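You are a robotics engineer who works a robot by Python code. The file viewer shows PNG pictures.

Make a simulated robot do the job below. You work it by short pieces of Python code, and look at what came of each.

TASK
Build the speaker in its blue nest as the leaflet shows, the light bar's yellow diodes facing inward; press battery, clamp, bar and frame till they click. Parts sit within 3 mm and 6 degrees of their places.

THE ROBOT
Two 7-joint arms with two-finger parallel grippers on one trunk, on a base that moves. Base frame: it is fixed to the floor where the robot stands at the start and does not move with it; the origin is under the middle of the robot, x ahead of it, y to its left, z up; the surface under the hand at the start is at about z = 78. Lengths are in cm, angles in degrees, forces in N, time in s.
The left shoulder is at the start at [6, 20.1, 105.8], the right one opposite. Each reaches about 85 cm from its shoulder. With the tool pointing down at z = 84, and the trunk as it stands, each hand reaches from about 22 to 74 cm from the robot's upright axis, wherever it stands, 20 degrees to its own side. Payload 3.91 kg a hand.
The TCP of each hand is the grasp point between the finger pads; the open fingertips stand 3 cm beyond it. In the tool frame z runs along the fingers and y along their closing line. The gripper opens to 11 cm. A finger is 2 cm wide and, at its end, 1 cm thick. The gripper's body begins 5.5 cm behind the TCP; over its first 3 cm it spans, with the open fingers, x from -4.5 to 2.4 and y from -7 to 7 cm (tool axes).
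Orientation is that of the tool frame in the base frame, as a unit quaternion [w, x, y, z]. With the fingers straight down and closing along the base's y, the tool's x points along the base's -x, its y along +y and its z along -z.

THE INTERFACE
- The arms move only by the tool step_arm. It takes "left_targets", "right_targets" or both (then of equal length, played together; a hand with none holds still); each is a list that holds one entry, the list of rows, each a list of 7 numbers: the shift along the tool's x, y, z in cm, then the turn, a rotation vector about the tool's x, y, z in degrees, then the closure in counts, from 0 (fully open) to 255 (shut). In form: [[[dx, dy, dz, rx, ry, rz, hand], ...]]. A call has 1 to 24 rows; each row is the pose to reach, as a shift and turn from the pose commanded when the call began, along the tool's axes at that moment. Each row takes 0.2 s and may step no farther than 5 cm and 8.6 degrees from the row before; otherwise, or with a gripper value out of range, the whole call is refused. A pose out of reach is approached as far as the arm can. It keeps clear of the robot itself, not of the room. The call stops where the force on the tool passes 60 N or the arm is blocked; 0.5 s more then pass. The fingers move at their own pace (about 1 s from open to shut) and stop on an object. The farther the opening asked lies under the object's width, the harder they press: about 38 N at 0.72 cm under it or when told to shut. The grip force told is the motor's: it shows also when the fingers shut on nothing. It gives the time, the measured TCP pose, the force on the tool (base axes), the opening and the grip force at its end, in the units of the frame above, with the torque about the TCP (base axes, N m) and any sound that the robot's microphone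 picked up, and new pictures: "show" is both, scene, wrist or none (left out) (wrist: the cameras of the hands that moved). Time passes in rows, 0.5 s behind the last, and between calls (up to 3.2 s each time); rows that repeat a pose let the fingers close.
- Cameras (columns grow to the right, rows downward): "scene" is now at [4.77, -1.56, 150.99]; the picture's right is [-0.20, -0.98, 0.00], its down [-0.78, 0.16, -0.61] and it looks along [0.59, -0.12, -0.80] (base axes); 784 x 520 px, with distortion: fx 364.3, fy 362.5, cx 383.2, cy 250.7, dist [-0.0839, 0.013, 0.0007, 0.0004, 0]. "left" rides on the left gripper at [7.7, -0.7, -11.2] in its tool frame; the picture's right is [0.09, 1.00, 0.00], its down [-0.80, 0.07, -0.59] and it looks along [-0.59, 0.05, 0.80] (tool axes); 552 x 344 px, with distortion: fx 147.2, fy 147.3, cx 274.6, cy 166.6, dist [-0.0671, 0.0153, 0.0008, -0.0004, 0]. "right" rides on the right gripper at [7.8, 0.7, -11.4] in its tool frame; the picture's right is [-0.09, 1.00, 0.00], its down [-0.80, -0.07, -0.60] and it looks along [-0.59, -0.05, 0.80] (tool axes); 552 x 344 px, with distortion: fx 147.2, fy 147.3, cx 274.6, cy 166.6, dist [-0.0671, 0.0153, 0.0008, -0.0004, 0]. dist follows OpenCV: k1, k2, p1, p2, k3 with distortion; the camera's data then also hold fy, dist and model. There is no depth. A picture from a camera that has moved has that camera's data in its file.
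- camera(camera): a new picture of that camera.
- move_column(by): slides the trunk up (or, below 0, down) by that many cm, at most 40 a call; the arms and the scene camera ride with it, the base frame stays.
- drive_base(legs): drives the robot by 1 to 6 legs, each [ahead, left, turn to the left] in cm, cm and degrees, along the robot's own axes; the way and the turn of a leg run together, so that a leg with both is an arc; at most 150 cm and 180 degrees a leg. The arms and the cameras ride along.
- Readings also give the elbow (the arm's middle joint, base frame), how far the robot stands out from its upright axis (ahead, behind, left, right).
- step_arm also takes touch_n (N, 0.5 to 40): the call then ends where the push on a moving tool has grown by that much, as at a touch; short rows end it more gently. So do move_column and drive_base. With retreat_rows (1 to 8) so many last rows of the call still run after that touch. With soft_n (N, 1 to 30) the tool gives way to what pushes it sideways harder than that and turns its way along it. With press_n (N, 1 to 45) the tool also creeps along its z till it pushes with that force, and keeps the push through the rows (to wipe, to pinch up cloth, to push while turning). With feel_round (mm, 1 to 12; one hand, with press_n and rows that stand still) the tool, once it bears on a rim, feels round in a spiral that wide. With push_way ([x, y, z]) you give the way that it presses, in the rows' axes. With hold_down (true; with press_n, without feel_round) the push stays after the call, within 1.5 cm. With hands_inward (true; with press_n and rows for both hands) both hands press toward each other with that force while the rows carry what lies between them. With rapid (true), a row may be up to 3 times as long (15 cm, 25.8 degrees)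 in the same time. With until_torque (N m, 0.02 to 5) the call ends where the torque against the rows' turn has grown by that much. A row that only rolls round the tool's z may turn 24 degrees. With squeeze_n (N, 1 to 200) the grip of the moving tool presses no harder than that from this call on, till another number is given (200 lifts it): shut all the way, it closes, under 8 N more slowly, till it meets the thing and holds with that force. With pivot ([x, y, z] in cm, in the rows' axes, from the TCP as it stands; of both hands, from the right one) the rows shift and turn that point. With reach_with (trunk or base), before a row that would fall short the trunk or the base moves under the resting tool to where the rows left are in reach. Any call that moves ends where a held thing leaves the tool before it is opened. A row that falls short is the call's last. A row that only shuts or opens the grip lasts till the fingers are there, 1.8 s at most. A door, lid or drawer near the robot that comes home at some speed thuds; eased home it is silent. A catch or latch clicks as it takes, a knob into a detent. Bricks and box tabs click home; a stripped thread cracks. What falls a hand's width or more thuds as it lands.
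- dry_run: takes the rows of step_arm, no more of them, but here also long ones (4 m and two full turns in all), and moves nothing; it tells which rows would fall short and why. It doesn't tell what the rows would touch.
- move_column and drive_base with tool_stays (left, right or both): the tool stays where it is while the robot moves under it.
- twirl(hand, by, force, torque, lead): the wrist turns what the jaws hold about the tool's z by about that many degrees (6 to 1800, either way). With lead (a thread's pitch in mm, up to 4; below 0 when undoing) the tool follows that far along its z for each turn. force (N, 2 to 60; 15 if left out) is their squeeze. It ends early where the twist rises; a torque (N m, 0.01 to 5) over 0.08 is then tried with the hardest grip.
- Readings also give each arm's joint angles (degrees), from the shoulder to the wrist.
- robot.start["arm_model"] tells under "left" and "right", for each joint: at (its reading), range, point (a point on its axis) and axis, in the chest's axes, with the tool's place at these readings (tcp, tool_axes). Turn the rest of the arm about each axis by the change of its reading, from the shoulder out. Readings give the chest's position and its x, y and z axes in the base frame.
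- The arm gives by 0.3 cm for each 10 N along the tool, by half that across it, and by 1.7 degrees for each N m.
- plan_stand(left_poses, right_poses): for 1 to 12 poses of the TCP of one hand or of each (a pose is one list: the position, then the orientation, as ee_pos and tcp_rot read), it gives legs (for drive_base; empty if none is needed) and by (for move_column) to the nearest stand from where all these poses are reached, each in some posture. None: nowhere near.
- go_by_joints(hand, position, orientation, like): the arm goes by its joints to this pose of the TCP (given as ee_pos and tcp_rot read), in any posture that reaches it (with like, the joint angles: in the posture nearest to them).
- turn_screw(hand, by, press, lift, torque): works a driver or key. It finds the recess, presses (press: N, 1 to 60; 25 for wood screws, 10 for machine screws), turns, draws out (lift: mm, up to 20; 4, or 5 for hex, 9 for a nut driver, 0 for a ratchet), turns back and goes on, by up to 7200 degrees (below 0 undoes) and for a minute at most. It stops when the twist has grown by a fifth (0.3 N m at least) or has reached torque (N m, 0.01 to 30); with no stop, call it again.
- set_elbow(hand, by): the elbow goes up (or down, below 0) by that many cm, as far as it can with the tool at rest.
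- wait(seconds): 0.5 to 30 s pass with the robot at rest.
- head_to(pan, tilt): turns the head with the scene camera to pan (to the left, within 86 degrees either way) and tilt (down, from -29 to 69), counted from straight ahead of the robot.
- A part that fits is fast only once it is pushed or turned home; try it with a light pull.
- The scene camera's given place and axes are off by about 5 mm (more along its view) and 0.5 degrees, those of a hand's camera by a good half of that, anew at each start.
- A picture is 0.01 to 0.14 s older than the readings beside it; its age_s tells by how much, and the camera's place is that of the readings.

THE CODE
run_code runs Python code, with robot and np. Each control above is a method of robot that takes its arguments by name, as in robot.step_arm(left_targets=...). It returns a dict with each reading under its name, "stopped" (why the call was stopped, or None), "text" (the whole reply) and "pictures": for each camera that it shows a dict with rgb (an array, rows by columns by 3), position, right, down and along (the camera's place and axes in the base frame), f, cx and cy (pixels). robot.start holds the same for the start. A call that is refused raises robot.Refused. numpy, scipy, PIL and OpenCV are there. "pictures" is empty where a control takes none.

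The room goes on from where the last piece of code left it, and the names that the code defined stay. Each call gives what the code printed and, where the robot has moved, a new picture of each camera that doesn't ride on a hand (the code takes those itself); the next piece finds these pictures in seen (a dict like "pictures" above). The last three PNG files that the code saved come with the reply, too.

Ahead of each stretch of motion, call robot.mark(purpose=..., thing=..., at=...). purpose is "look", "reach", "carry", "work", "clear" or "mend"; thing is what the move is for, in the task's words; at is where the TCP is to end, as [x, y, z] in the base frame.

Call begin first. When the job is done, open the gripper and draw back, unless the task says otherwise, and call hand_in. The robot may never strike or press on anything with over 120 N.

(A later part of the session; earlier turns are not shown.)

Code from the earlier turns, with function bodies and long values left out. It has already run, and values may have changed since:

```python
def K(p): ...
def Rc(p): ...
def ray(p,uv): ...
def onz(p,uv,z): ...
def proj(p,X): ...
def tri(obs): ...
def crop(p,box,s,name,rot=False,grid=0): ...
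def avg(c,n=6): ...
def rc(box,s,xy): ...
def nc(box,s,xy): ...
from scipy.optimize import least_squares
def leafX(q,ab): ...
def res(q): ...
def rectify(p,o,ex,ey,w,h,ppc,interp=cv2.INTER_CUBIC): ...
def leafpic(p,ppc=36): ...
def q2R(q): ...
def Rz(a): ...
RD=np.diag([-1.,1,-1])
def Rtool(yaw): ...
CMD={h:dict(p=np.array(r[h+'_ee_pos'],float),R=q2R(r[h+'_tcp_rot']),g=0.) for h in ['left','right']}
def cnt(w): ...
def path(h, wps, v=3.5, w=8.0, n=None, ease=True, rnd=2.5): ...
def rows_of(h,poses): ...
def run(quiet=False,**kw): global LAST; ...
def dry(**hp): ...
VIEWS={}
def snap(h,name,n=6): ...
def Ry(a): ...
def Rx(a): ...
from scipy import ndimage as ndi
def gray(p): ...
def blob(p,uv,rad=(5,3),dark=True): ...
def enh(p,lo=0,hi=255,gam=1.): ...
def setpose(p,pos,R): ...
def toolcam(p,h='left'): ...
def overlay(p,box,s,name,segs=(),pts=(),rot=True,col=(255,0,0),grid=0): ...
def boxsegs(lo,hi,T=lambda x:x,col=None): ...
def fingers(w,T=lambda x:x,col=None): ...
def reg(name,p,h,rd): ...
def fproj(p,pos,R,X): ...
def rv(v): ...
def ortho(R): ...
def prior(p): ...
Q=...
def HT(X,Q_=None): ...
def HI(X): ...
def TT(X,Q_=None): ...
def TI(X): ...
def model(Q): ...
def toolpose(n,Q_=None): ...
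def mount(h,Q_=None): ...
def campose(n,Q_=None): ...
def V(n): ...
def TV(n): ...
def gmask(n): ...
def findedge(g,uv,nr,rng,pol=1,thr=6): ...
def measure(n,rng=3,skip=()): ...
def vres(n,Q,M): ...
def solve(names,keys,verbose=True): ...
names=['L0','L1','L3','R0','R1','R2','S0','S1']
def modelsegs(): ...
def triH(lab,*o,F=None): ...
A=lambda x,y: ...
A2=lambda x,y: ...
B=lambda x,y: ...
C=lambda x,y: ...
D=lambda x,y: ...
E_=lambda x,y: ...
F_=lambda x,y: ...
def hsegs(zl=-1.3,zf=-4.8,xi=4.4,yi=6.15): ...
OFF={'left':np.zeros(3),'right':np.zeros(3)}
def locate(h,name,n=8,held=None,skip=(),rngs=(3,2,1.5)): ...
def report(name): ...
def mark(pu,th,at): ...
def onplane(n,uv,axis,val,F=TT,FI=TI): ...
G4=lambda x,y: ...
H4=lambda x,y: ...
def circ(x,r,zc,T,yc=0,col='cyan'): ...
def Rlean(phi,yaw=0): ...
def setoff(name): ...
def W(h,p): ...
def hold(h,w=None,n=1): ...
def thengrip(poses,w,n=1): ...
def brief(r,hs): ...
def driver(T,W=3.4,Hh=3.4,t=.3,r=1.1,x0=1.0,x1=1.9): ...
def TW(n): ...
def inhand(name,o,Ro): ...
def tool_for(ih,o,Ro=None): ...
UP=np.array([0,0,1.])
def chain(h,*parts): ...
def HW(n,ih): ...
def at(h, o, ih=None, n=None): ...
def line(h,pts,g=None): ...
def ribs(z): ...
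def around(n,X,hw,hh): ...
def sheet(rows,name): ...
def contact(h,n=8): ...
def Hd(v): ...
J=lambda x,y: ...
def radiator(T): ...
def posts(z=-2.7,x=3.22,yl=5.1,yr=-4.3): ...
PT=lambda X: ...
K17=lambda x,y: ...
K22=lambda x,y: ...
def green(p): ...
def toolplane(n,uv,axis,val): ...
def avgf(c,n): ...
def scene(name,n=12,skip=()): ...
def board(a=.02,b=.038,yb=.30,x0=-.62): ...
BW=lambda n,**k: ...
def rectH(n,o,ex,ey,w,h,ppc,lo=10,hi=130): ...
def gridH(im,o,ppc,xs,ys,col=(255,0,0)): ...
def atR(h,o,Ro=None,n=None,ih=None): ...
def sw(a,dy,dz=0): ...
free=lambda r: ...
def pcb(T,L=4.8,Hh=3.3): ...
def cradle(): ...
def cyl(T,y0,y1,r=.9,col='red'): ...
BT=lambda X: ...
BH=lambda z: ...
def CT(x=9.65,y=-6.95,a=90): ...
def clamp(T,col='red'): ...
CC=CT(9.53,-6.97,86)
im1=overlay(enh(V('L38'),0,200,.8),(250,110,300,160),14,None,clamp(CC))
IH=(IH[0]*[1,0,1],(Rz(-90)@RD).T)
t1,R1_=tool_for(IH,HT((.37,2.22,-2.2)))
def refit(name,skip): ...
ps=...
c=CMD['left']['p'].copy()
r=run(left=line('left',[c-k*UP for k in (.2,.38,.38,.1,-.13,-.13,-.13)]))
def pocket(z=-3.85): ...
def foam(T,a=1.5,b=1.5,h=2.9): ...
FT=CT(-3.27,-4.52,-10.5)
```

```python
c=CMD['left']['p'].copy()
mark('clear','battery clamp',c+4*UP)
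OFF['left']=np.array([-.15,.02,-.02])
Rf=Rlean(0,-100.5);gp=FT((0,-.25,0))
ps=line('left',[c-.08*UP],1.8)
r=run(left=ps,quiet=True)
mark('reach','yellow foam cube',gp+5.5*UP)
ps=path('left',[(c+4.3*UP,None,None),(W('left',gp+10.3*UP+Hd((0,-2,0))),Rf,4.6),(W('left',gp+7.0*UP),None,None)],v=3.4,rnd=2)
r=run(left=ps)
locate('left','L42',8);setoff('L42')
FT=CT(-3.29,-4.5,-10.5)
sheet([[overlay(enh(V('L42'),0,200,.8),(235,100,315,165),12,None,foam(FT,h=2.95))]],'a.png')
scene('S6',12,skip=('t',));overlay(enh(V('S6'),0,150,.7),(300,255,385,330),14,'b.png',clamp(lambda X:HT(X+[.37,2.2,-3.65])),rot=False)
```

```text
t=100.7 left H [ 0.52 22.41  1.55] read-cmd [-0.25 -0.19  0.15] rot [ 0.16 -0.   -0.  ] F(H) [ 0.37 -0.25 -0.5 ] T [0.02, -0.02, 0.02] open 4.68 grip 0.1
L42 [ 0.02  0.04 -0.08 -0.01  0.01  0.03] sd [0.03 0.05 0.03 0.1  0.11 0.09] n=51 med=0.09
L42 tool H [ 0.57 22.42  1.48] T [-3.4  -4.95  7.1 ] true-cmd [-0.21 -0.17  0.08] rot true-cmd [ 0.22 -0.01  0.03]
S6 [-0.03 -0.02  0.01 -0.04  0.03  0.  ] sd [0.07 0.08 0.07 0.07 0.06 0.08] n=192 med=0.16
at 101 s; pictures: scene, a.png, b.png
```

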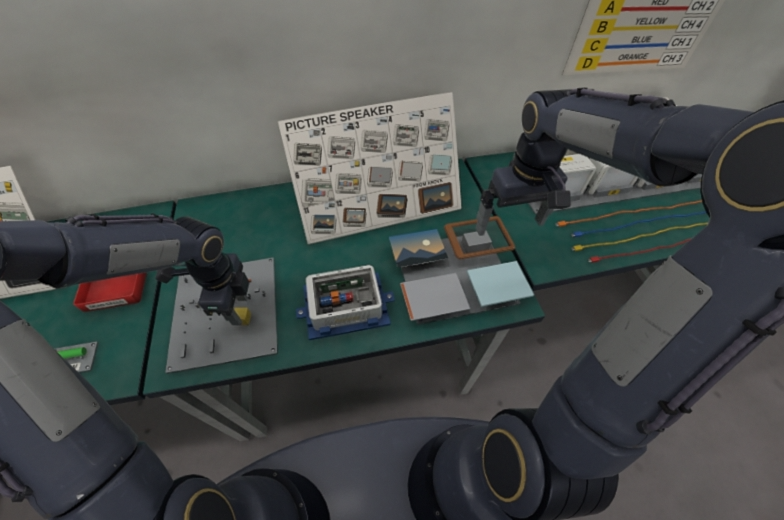

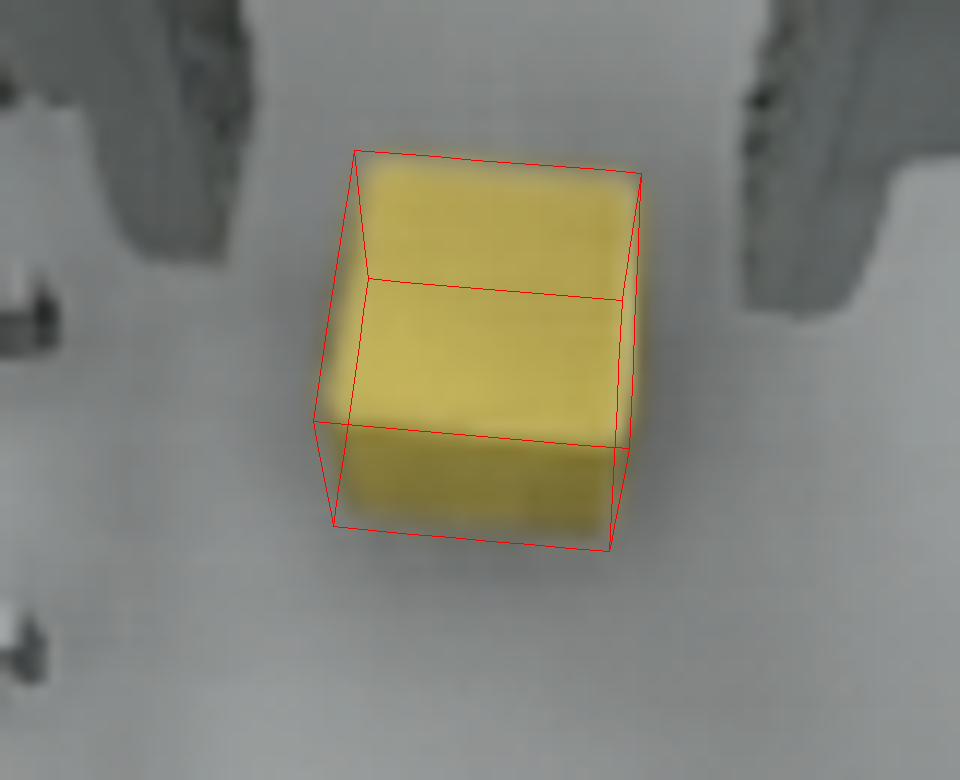

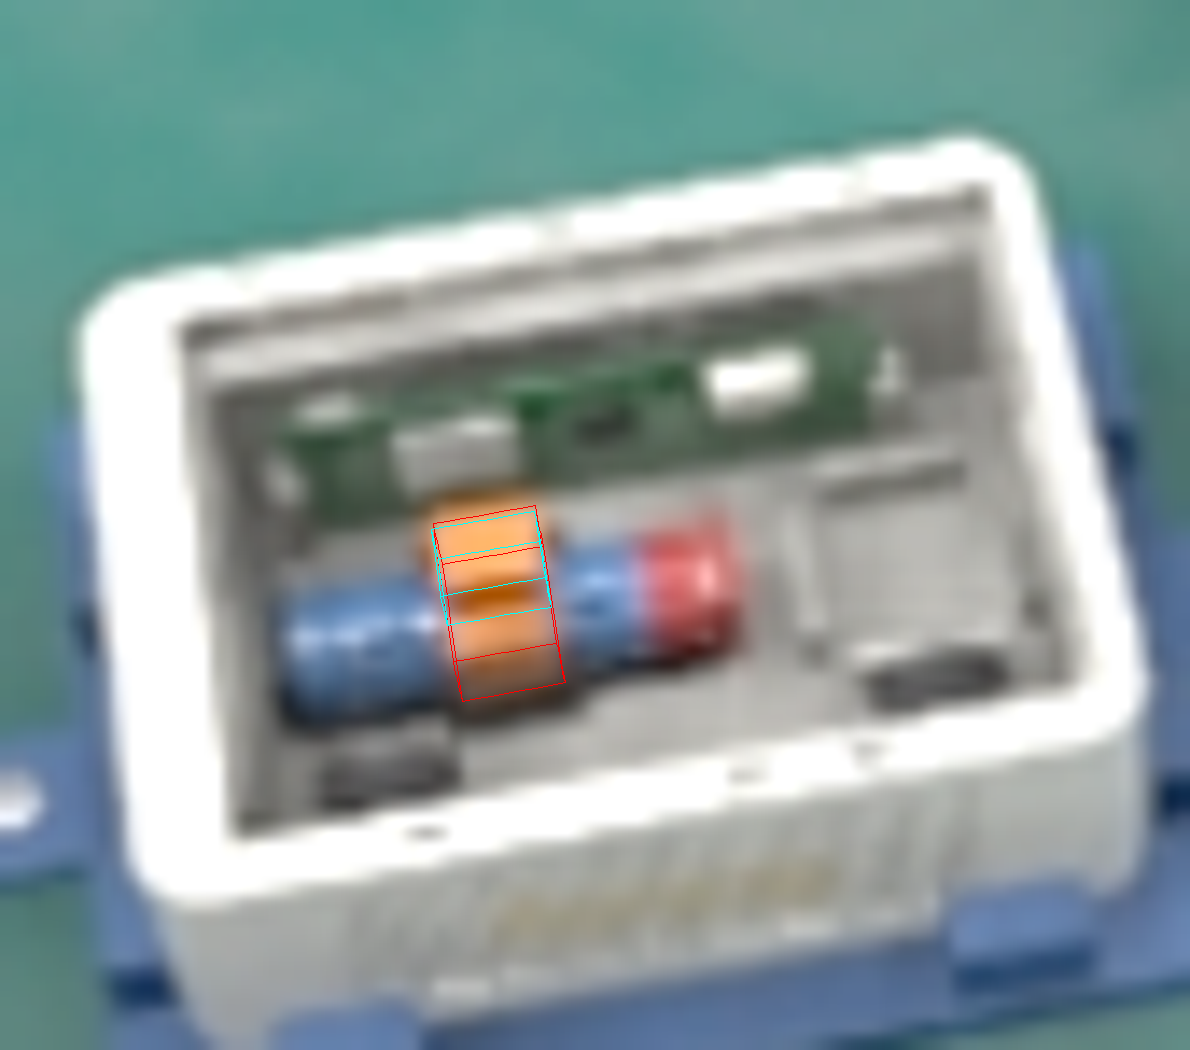

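```python
FT=CT(-3.33,-4.52,-10.5);gp=FT((0,-.3,0))
ps=path('left',[(W('left',gp+5.45*UP),None,None)],n=3)
r=run(left=thengrip(ps+[ps[-1]],0),squeeze_n=14)
locate('left','L43',8,held=((-1.5,-1.7,2),(2.1,1.7,5.7)))
im1=overlay(enh(V('L43'),0,200,.8),(245,100,305,165),11,None,foam(FT,h=2.95))
assert 2.6<r['left_opening']<3.1
IH=inhand('L43',FT(np.zeros(3)),Rz(Q['T'][3]-10.5));print(IH[0]);IH=(IH[0]*[1,0,1],(Rz(-90)@RD).T)
OFF['left']=np.array([-.2,-.12,.0])
t1,R1_=tool_for(IH,HT((.36,-4.2,-2.6)))
mark('carry','yellow foam cube',t1-1.8*UP)
c=CMD['left']['p']
ps=chain('left',([(c+7.3*UP,None,None),(W('left',t1+4.3*UP),R1_,None),(W('left',t1),None,None)],dict(v=3.2,rnd=1.6)))
r=run(left=ps)
locate('left','L44',10,held=((-1.5,-1.7,2),(2.1,1.7,5.7)),skip=('t',))
print('foam in H',HI(HW('L44',IH)([(0,0,0)])))
sheet([[im1,overlay(enh(V('L44'),0,200,.8),(245,100,305,165),11,None,foam(HW('L44',IH),h=2.95)+pocket())]],'a.png');overlay(enh(V('L44'),0,200,.8),(190,30,370,190),7,'b.png',modelsegs())
```

```text
t=104.0 left H [ 0.72 22.57 -0.13] read-cmd [-0.09 -0.14  0.12] rot [ 0.16 -0.   -0.  ] F(H) [0.04 1.1  0.1 ] T [0.02, -0.01, 0.01] open 2.95 grip 10.8
  !! None ['left_mean force: [0.06, 0.05, 0.1]', 'right_mean force: [0.1, 0.09, -0.03]']
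L43 [-0.05 -0.04  0.01 -0.02  0.03  0.02] sd [0.03 0.05 0.02 0.1  0.11 0.09] n=49 med=0.08
L43 tool H [ 0.62 22.59 -0.09] T [-3.35 -4.77  5.53] true-cmd [-0.18 -0.13  0.16] rot true-cmd [0.18 0.14 0.06]
[ 0.24 -0.02  5.53]
t=107.8 left H [ 0.56 -4.42  3.23] read-cmd [-0.01 -0.08  0.29] rot [ 0.09 -0.08 -0.11] F(H) [-0.21 -0.07  0.1 ] T [-0.01, -0.02, 0.04] open 2.95 grip 11.1
L44 [-0.08 -0.01 -0.02  0.03  0.04  0.03] sd [0.01 0.01 0.01 0.1  0.11 0.05] n=135 med=0.19
L44 tool H [ 0.44 -4.41  3.1 ] T [ -3.53 -31.78   8.73] true-cmd [-0.13 -0.08  0.17] rot true-cmd [ 0.16  0.02 -0.04]
foam in H [[ 0.44 -4.16 -2.43]]
at 108 s; pictures: scene, a.png, b.png
```

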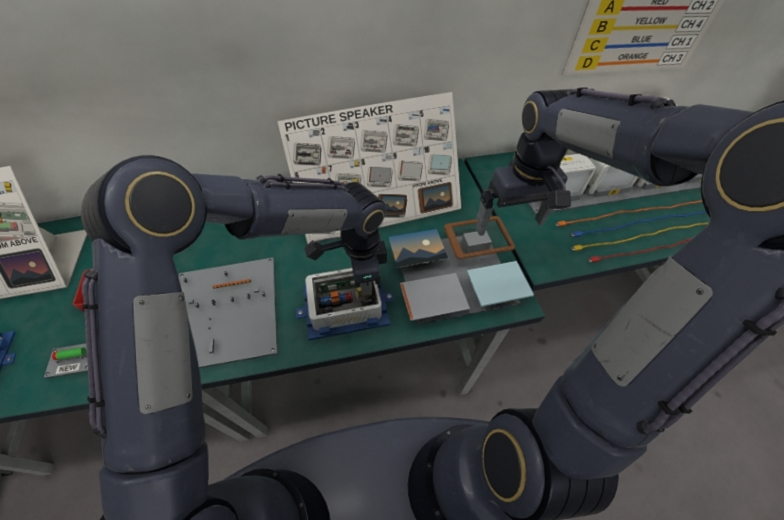

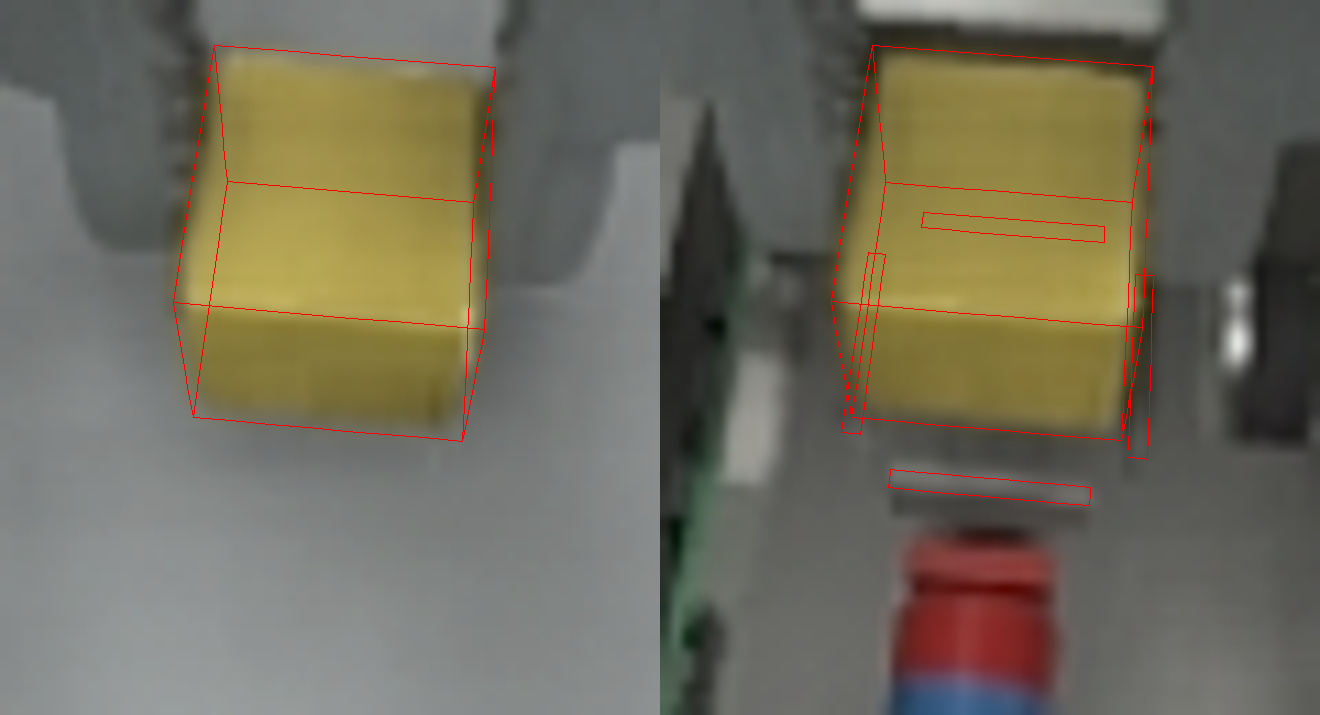

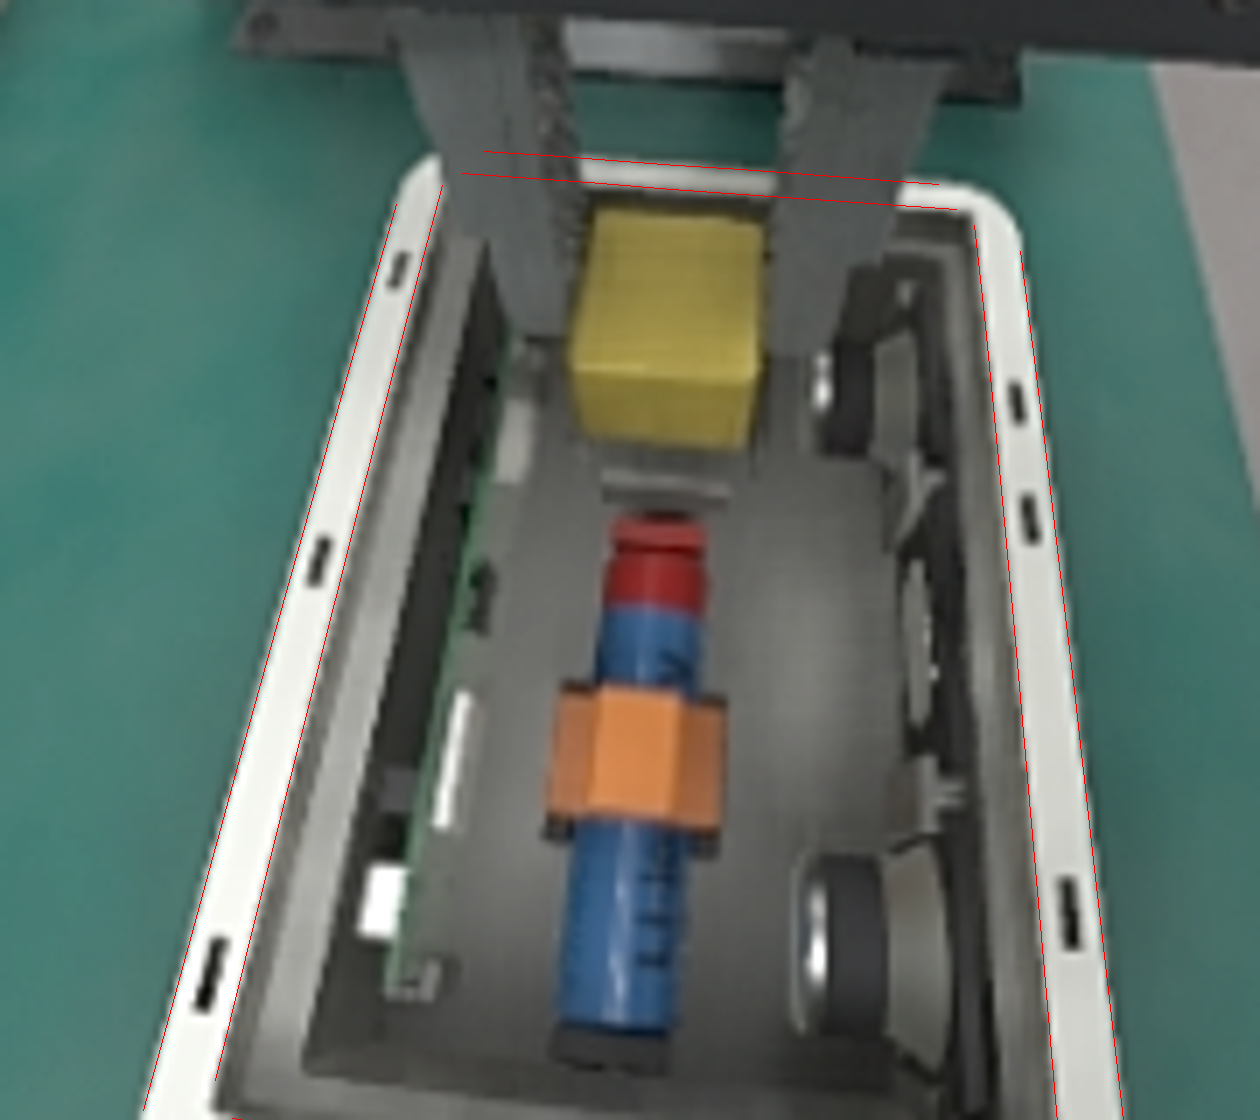

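```python
ps=line('left',[at('left',o) for o in [(.38,-4.18,-2.85),(.37,-4.18,-3.25),(.37,-4.18,-3.6),(.37,-4.18,-3.85),(.37,-4.18,-4.1),(.37,-4.18,-4.35)]])
r=run(left=ps,touch_n=3.5)
locate('left','L45',6,held=((-1.5,-1.7,2),(2.1,1.7,5.7)),skip=('t',))
o=HI(HW('L45',IH)((0,0,0)));print('foam in H',o)
if not r['stopped'] and r['left_wrist_force'][2]<1.8 and o[2]<-4.15:
    mark('clear','yellow foam cube',CMD['left']['p']+4*UP)
    r=run(left=hold('left',3.33))
    locate('left','L46',8,skip=('t',))
n=names[-1];overlay(enh(V(n),0,200,.8),(190,30,370,190),7,'b.png',foam(lambda X:HT(X+[.38,-4.2,-4.8]),h=2.95))
```

```text
t=109.5 left H [ 0.32 -4.43  1.22] read-cmd [-0.18 -0.09  0.2 ] rot [ 0.01 -0.16 -0.11] F(H) [ 0.35 -2.06  1.2 ] T [-0.06, -0.03, 0.03] open 2.95 grip 11.6
L45 [-0.04 -0.    0.1  -0.04  0.04  0.19] sd [0.01 0.01 0.01 0.09 0.11 0.04] n=138 med=0.25
L45 tool H [ 0.26 -4.39  1.2 ] T [ -3.7  -31.76   6.83] true-cmd [-0.24 -0.06  0.19] rot true-cmd [ 0.05 -0.07  0.12]
foam in H [ 0.27 -4.15 -4.33]
t=110.1 left H [ 0.37 -4.31  1.11] read-cmd [-0.15  0.04  0.09] rot [ 0.16  0.01 -0.11] F(H) [1.35 0.34 0.1 ] T [0.0, 0.01, 0.01] open 3.32 grip 0.1
  !! None ['left_mean force: [0.29, -0.73, 0.02]', 'right_mean force: [0.04, -0.03, -0.31]']
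L46 [-0.06  0.02  0.06 -0.05  0.04  0.19] sd [0.01 0.01 0.01 0.09 0.11 0.04] n=139 med=0.24
L46 tool H [ 0.27 -4.3   1.15] T [ -3.69 -31.67   6.78] true-cmd [-0.24  0.03  0.14] rot true-cmd [0.1  0.1  0.12]
at 110 s; pictures: scene, b.png
```

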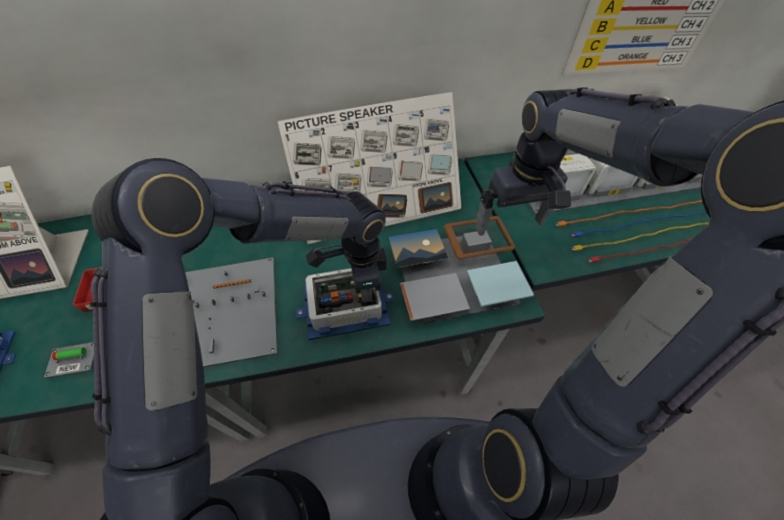

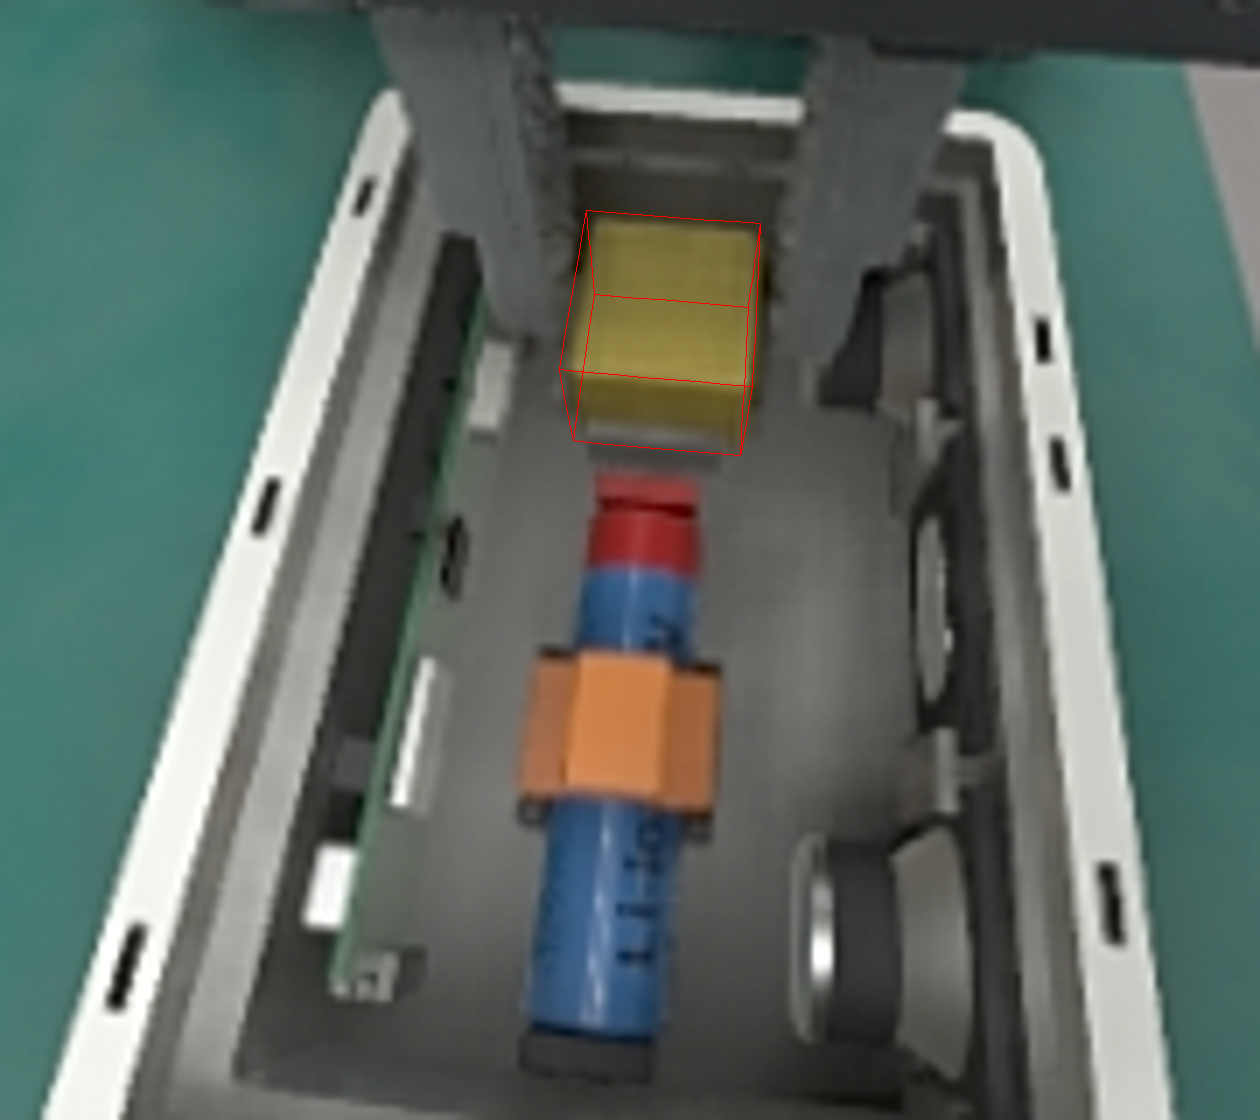

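```python
def rect_edges(q,m=.5):
    x,y,z,yw,a,b=q[:6];R=Rz(yw)
    if len(q)>6: R=R@Rx(q[6])@Ry(q[7])
    E={'F':[(a,-b+m,0),(a,b-m,0),(-1,0,0)],'N':[(-a,-b+m,0),(-a,b-m,0),(1,0,0)],'L':[(-a+m,b,0),(a-m,b,0),(0,-1,0)],'R':[(-a+m,-b,0),(a-m,-b,0),(0,1,0)]}
    return {k:(HT(R@np.array(e[0])+[x,y,z]),HT(R@np.array(e[1])+[x,y,z]),Hd(R@np.array(e[2])),Hd(R[:,2])) for k,e in E.items()}
def cedge(rgb,uv,nr,rng,thr=5):
    ss=np.arange(-rng-1,rng+1.01,.2);P=uv[:,None]+ss[None,:,None]*nr[:,None];tg=np.c_[-nr[:,1],nr[:,0]];d=0
    for ch in range(3):
        g=rgb[...,ch].astype(float)
        a=sum(ndi.map_coordinates(g,[(P+k*tg[:,None])[...,1],(P+k*tg[:,None])[...,0]],order=1,mode='nearest') for k in(-1,0,1))/3
        d=d+(ndi.gaussian_filter1d(a,3,axis=1,order=1,mode='nearest')*5)**2/3
    d=np.sqrt(d);i=d[:,5:-5].argmax(1)+5;k=np.arange(len(i));y0,y1,y2=d[k,i-1],d[k,i],d[k,i+1]
    ok=(y1>thr)&(y1>=y0)&(y1>=y2);off=ss[i]+.1*(y0-y2)/np.minimum(y0-2*y1+y2,-1e-6)
    return uv+off[:,None]*nr,ok
def fitrect(q0,views,free=range(6),th=0.,m=.5,rngs=(3,2,1.5),skip={},verbose=True):
    q=np.array(q0,float);free=list(free)
    def seg(E,k,pos):
        a,b,inw,up=E[k];dz=-th*up*((pos-a)@inw<0);return a+dz,b+dz
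    for rng in rngs:
        M=[];E=rect_edges(q,m)
        for n in views:
            p=VIEWS[n];pos,R=campose(n);hd=p.pop('held',None);mk=gmask(n)
            if hd is not None: p['held']=hd
            Hh,Wd=mk.shape
            for k in E:
                if k in skip.get(n,''): continue
                a,b=seg(E,k,pos);t=np.linspace(0,1,24);X=a+t[:,None]*(b-a);uv=fproj(p,pos,R,X);Xc=(X-pos)@R
                ok=(Xc[:,2]>.38*np.linalg.norm(Xc,axis=1))&(uv[:,0]>3)&(uv[:,0]<Wd-4)&(uv[:,1]>3)&(uv[:,1]<Hh-4)
                ok[ok]=mk[uv[ok,1].round().astype(int),uv[ok,0].round().astype(int)]==0
                if ok.sum()<3: continue
                t,X,uv=t[ok],X[ok],uv[ok];tg=fproj(p,pos,R,X+.01*(b-a))-uv;nr=np.c_[-tg[:,1],tg[:,0]];nr/=np.linalg.norm(nr,axis=1,keepdims=True)
                nr*=np.sign(((fproj(p,pos,R,X+.05*E[k][2])-uv)*nr).sum(1))[:,None]
                z,ok=cedge(p['rgb'],uv,nr,rng)
                if ok.sum()>=3:
                    g=gray(p);s=lambda U:ndi.map_coordinates(g,[U[:,1],U[:,0]],order=1);ia,oa=s(z[ok]+2*nr[ok]),s(z[ok]-2*nr[ok])
                    bi=Q['bias'][['left','right','scene'].index(p['hand'])]*np.clip((ia-oa)/(ia+oa)/.42,-1.2,1.2)
                    M.append((n,k,t[ok],z[ok],nr[ok],pos,R,bi))
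        def rs(x):
            qq=q.copy();qq[free]=x;E=rect_edges(qq,m);o=[]
            for n,k,t,z,nr,pos,R,bi in M:
                a,b=seg(E,k,pos);o.append(((fproj(VIEWS[n],pos,R,a+t[:,None]*(b-a))-z)*nr).sum(1)-bi)
            return o
        s=least_squares(lambda x:np.concatenate(rs(x)+[(x-np.array(q0,float)[free])*.05]),q[free],loss='cauchy',f_scale=.4);q[free]=s.x
    if verbose: print(q,' '.join(f'{m_[0]}{m_[1]}:{np.median(e):.1f}({len(e)})' for m_,e in zip(M,rs(s.x))))
    return q
def rsegs(q): return [e[:2] for e in rect_edges(q,0).values()]
RB=lambda x,y:('R2',rc((0,0,552,344),2,(x,y)))
for lab,pts in [('plate',[(364,465),(484,457),(484,561),(338,570)]),('guide',[(508,453),(622,444),(643,542),(510,555)]),('pic',[(486,355),(485,425),(381,428)]),('frame',[(500,346),(612,340),(628,414),(500,423)])]:
    print(lab,np.array([onplane(*RB(*a),2,-2.55,HT,HI) for a in pts]))
```

```text
plate [[  0.9  -11.85  -2.55]
 [  0.81 -24.85  -2.55]
 [ -8.75 -25.15  -2.55]
 [ -8.56 -11.9   -2.55]]
guide [[  1.03 -27.44  -2.55]
 [  0.85 -39.99  -2.55]
 [ -8.64 -39.88  -2.55]
 [ -8.47 -27.51  -2.55]]
pic [[ 14.51 -24.55  -2.55]
 [  4.5  -24.82  -2.55]
 [  5.07 -12.74  -2.55]]
frame [[ 15.88 -26.41  -2.55]
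 [ 15.54 -41.97  -2.55]
 [  4.33 -41.51  -2.55]
 [  4.6  -26.54  -2.55]]
at 110 s; pictures: none, as the robot has not moved
```

```python
scene('S7',12,skip=('tL','iF','oF','iR','oR'))
locate('right','R4',12,skip=('iF','oF'))
vs=['R0','R1','R2','R4','L0','L1','L3','L6','L13','S1','S6']
qP=fitrect([-3.85,-18.45,-2.55,0,4.65,6.5],vs,th=.1)
qG=fitrect([-3.8,-33.7,-2.1,0,4.65,6.15],['R0','R1','R2','R4','L0','L3','S0','S1','S6'],th=.5)
qI=fitrect([9.8,-18.3,-2.55,-2,4.65,6.2],['R1','R2','L0','L1','L3','L6','S6'],th=.05,rngs=(4,3,2,1.5))
qF=fitrect([10.1,-34.1,-2.2,-1,5.45,7.5],['R1','R2','R4','L0','L1','L3','S6'],th=.4,m=1.3)
sg=rsegs(qP)+rsegs(qG)+rsegs(qI)+rsegs(qF)
overlay(V('R4'),(215,45,400,190),8,'a.png',sg);overlay(V('S6'),(380,205,545,330),9,'b.png',sg,rot=False);overlay(V('L3'),(0,0,200,190),6,'c.png',sg)
```

```text
S7 [-0.04 -0.05  0.01  0.03  0.02 -0.05] sd [0.07 0.08 0.08 0.06 0.06 0.05] n=158 med=0.15
R4 [-0.   -0.01 -0.02  0.02 -0.02  0.01] sd [0.05 0.05 0.07 0.08 0.1  0.08] n=90 med=0.34
R4 tool H [ -1.72 -32.21  17.95] T [ -5.67 -59.58  23.57] true-cmd [-0.34  0.29 -0.02] rot true-cmd [ 0.09  0.11 -0.07]
[ -4.   -18.6   -1.89  -0.     4.59   6.43] R0F:0.1(24) R0N:-0.1(17) R0L:0.0(24) R1F:0.0(24) R1N:-0.1(24) R1L:-0.0(24) R1R:-0.1(24) R2F:-0.0(24) R2N:0.1(24) R2L:0.0(23) R2R:-0.1(24) R4F:-0.1(24) R4N:0.2(24) R4L:-0.2(24) R4R:0.2(24) L0F:-0.0(24) L0N:0.1(22) L0L:0.1(24) L0R:0.1(22) L1F:-0.1(24) L1L:-0.0(24) L1R:-0.1(8) L3F:0.0(24) L3L:-0.2(20) L3R:0.1(14) L6F:-0.0(24) L6N:-0.1(24) L6L:-0.1(24) L6R:-0.3(24) L13F:0.9(16) L13N:-1.1(4) L13L:0.2(24) S1F:0.2(24) S1N:-0.2(24) S1L:0.2(24) S1R:-0.1(24) S6F:-0.1(24) S6N:0.1(24) S6L:-0.1(24) S6R:0.2(24)
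[ -4.03 -33.65  -1.42  -0.05   4.53   5.95] R0N:-0.3(20) R0R:-0.3(14) R1F:0.1(24) R1N:-0.1(24) R1L:0.0(24) R1R:-0.3(24) R2F:0.1(24) R2N:0.1(24) R2L:0.3(24) R2R:0.1(24) R4F:0.0(24) R4N:0.1(24) R4L:-0.0(24) R4R:0.4(24) L0F:0.1(15) L0L:-1.4(17) S0F:-0.1(23) S0N:-0.1(24) S0L:-0.1(22) S0R:-0.4(24) S1F:-0.1(24) S1N:-0.1(24) S1L:0.1(24) S1R:-0.1(24) S6F:-0.3(24) S6N:0.1(24) S6L:-0.2(24) S6R:0.2(24)
[  9.51 -18.63  -2.06   0.1    4.53   6.07] R1F:0.0(24) R1N:-0.2(22) R1L:0.0(21) R1R:-0.1(23) R2F:0.0(8) R2N:-0.2(11) R2L:0.2(5) R2R:-0.0(22) L0F:0.0(24) L0N:-0.0(24) L0L:0.1(24) L0R:0.1(24) L1F:-0.1(24) L1N:-0.0(24) L1L:0.1(24) L1R:-0.0(23) L3F:0.3(14) L3N:0.1(24) L3L:-0.1(22) L3R:0.1(24) L6N:1.1(24) L6L:0.9(3) L6R:-0.2(16) S6F:-0.1(24) S6N:1.0(23) S6L:-0.3(23) S6R:-0.1(22)
[  9.49 -33.93  -1.54  -0.27   5.29   7.34] R1F:0.2(11) R1N:0.0(10) R1L:0.3(24) R1R:0.1(4) R2F:0.2(24) R2N:0.1(24) R2L:-0.1(24) R2R:-0.1(24) R4F:0.2(24) R4N:-0.1(24) R4L:-0.2(24) R4R:0.0(24) L0F:0.0(24) L0N:0.1(24) L0L:1.1(8) L0R:0.4(21) L1F:-0.3(24) L1N:-0.3(9) L1L:0.4(23) L3F:-0.2(23) L3N:-0.6(8) L3L:-0.1(16) S6F:-0.1(18) S6N:0.1(24) S6L:0.5(24) S6R:-0.1(24)
at 110 s; pictures: a.png, b.png, c.png
```

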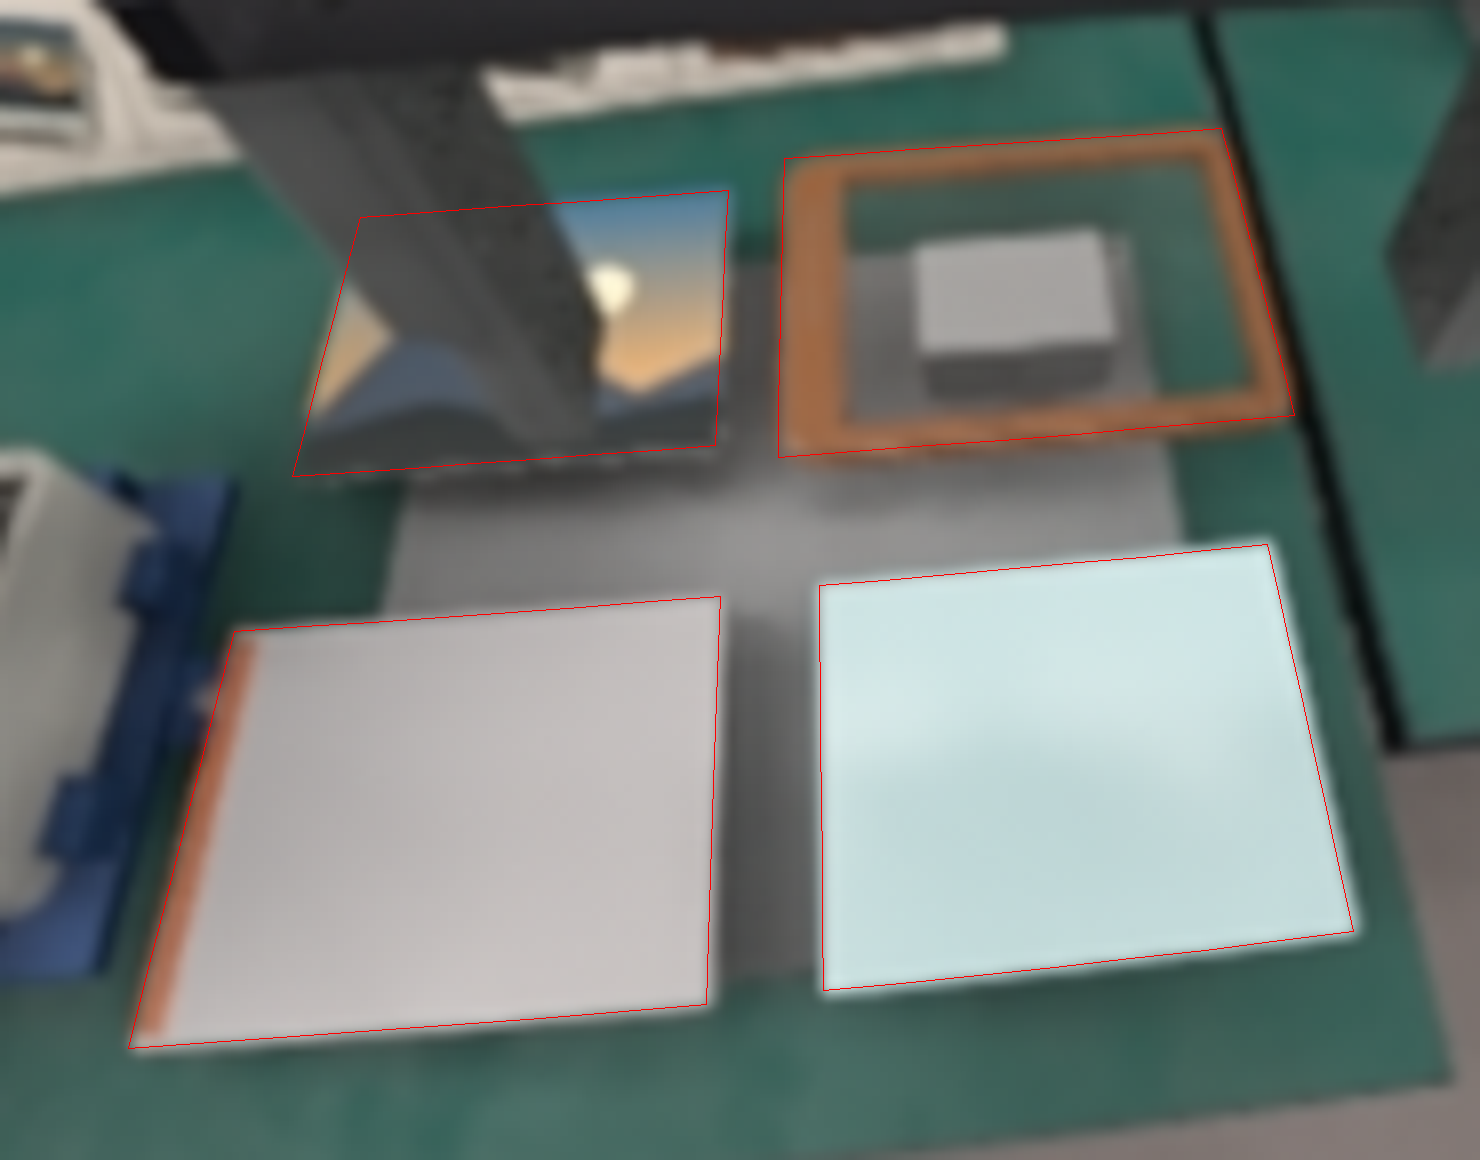

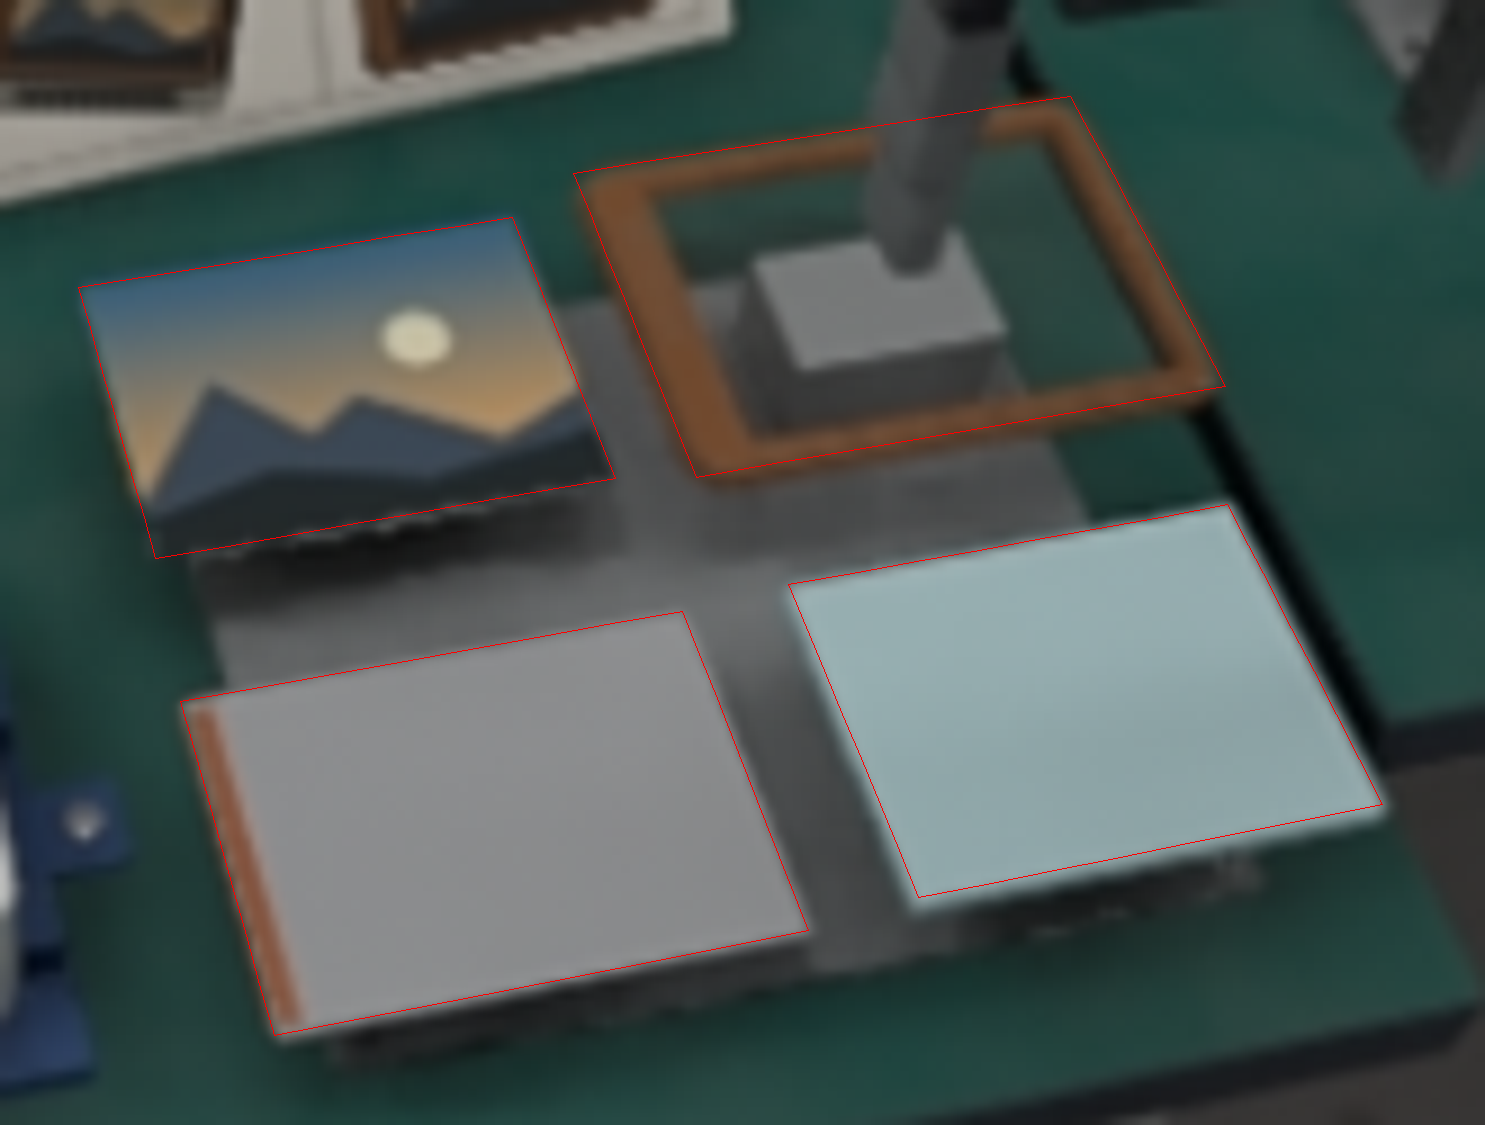

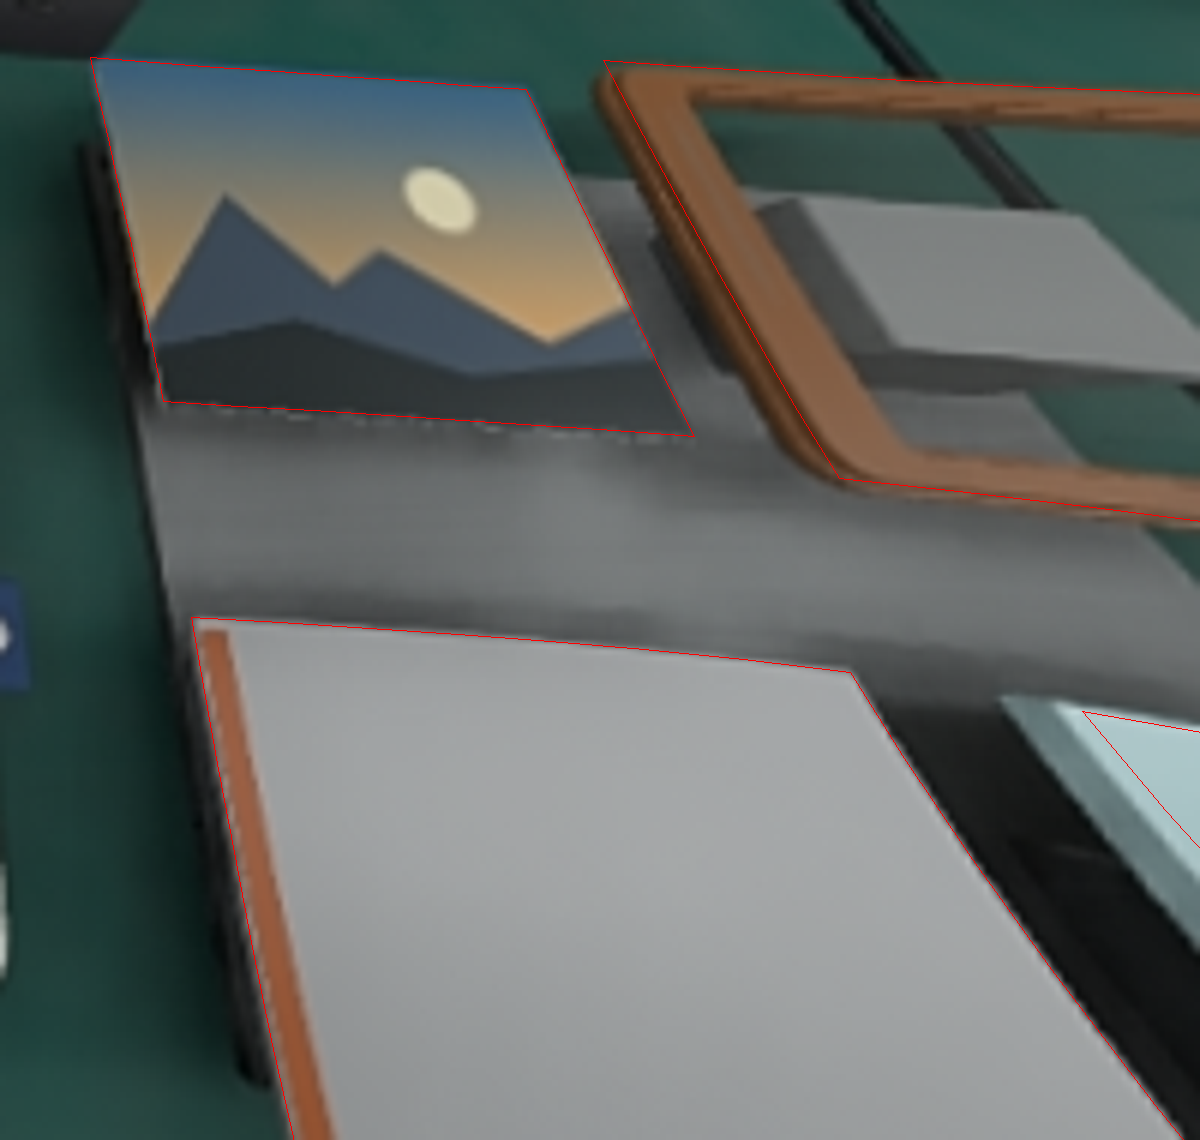

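```python
OFF['left']=np.array([-.24,-.05,.12]);OFF['right']=np.array([-.3,.28,0.])
c=CMD['left']['p'].copy()
mark('reach','grey plate (right hand), light bar (left hand)',HT((-4,-15.6,.7)))
pl=chain('left',([(c+1.2*UP,None,None)],dict(n=1)),([(c+4.2*UP,None,None),(W('left',TT((6,-7,10.2))),None,2.4),(W('left',TT((6.55,-1.7,5.6))),Rlean(0,-90),None)],dict(n=14,rnd=2)))
pr=path('right',[(W('right',HT((-4,-16.5,6.5))),Rlean(0,84),None),(W('right',HT((-4,-15.6,2.8))),Rlean(0,90),None)],n=15,v=2.2,rnd=2)
dry(left=pl,right=pr)
r=run(left=pl,right=pr)
locate('left','L47',8);setoff('L47')
R5=snap('right','R5',12);Q['R5']=np.zeros(6);report('R5')
scene('S8',12,skip=('tL',))
overlay(V('R5'),(120,0,440,200),5,'a.png',sg+fingers(11,TW('R5'),'yellow'))
def bar(T,w=.26,L=4.45,h=.55): return boxsegs((-w,-L,0),(w,L,h),T,'red')
BR=CT(6.56,-1.7,0)
sheet([[overlay(enh(V(n),0,170,.8),around(n,BR((0,0,.3)),48,12),12,None,bar(BR))] for n in ['L11','L37','L38']],'b.png')
sheet([[overlay(enh(V(n),0,170,.8),around(n,BR((0,.5,.3)),14,44),12,None,s) for n in ['L47','L17'] for s in ([],bar(BR))]],'c.png')
```

```text
every row is in reach
t=114.3 left H [10.73 25.55  0.2 ] read-cmd [-0.02 -0.13  0.34] rot [ 0.25 -0.07 -0.13] F(H) [ 0.14  0.29 -0.1 ] T [0.0, 0.04, 0.05] open 2.33 grip 0.0
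t=114.3 right H [ -3.99 -15.56   2.94] read-cmd [-0.3   0.32  0.14] rot [-0.26  0.23 -0.13] F(H) [-0.78 -0.61 -0.1 ] T [0.0, 0.02, 0.04] open 10.97 grip 0.0
L47 [-0.07 -0.01 -0.03  0.01  0.02  0.05] sd [0.03 0.09 0.03 0.11 0.11 0.1 ] n=36 med=0.08
L47 tool H [10.62 25.56  0.23] T [ 6.65 -1.8   5.86] true-cmd [-0.13 -0.14  0.38] rot true-cmd [ 0.21 -0.01 -0.1 ]
R5 tool H [ -4.   -15.57   2.85] T [ -7.96 -42.94   8.47] true-cmd [-0.3   0.31  0.05] rot true-cmd [-0.28  0.19 -0.12]
S8 [-0.03 -0.05  0.02  0.01  0.01 -0.02] sd [0.07 0.08 0.07 0.05 0.05 0.05] n=258 med=0.17
at 114 s; pictures: scene, a.png, b.png, c.png
```

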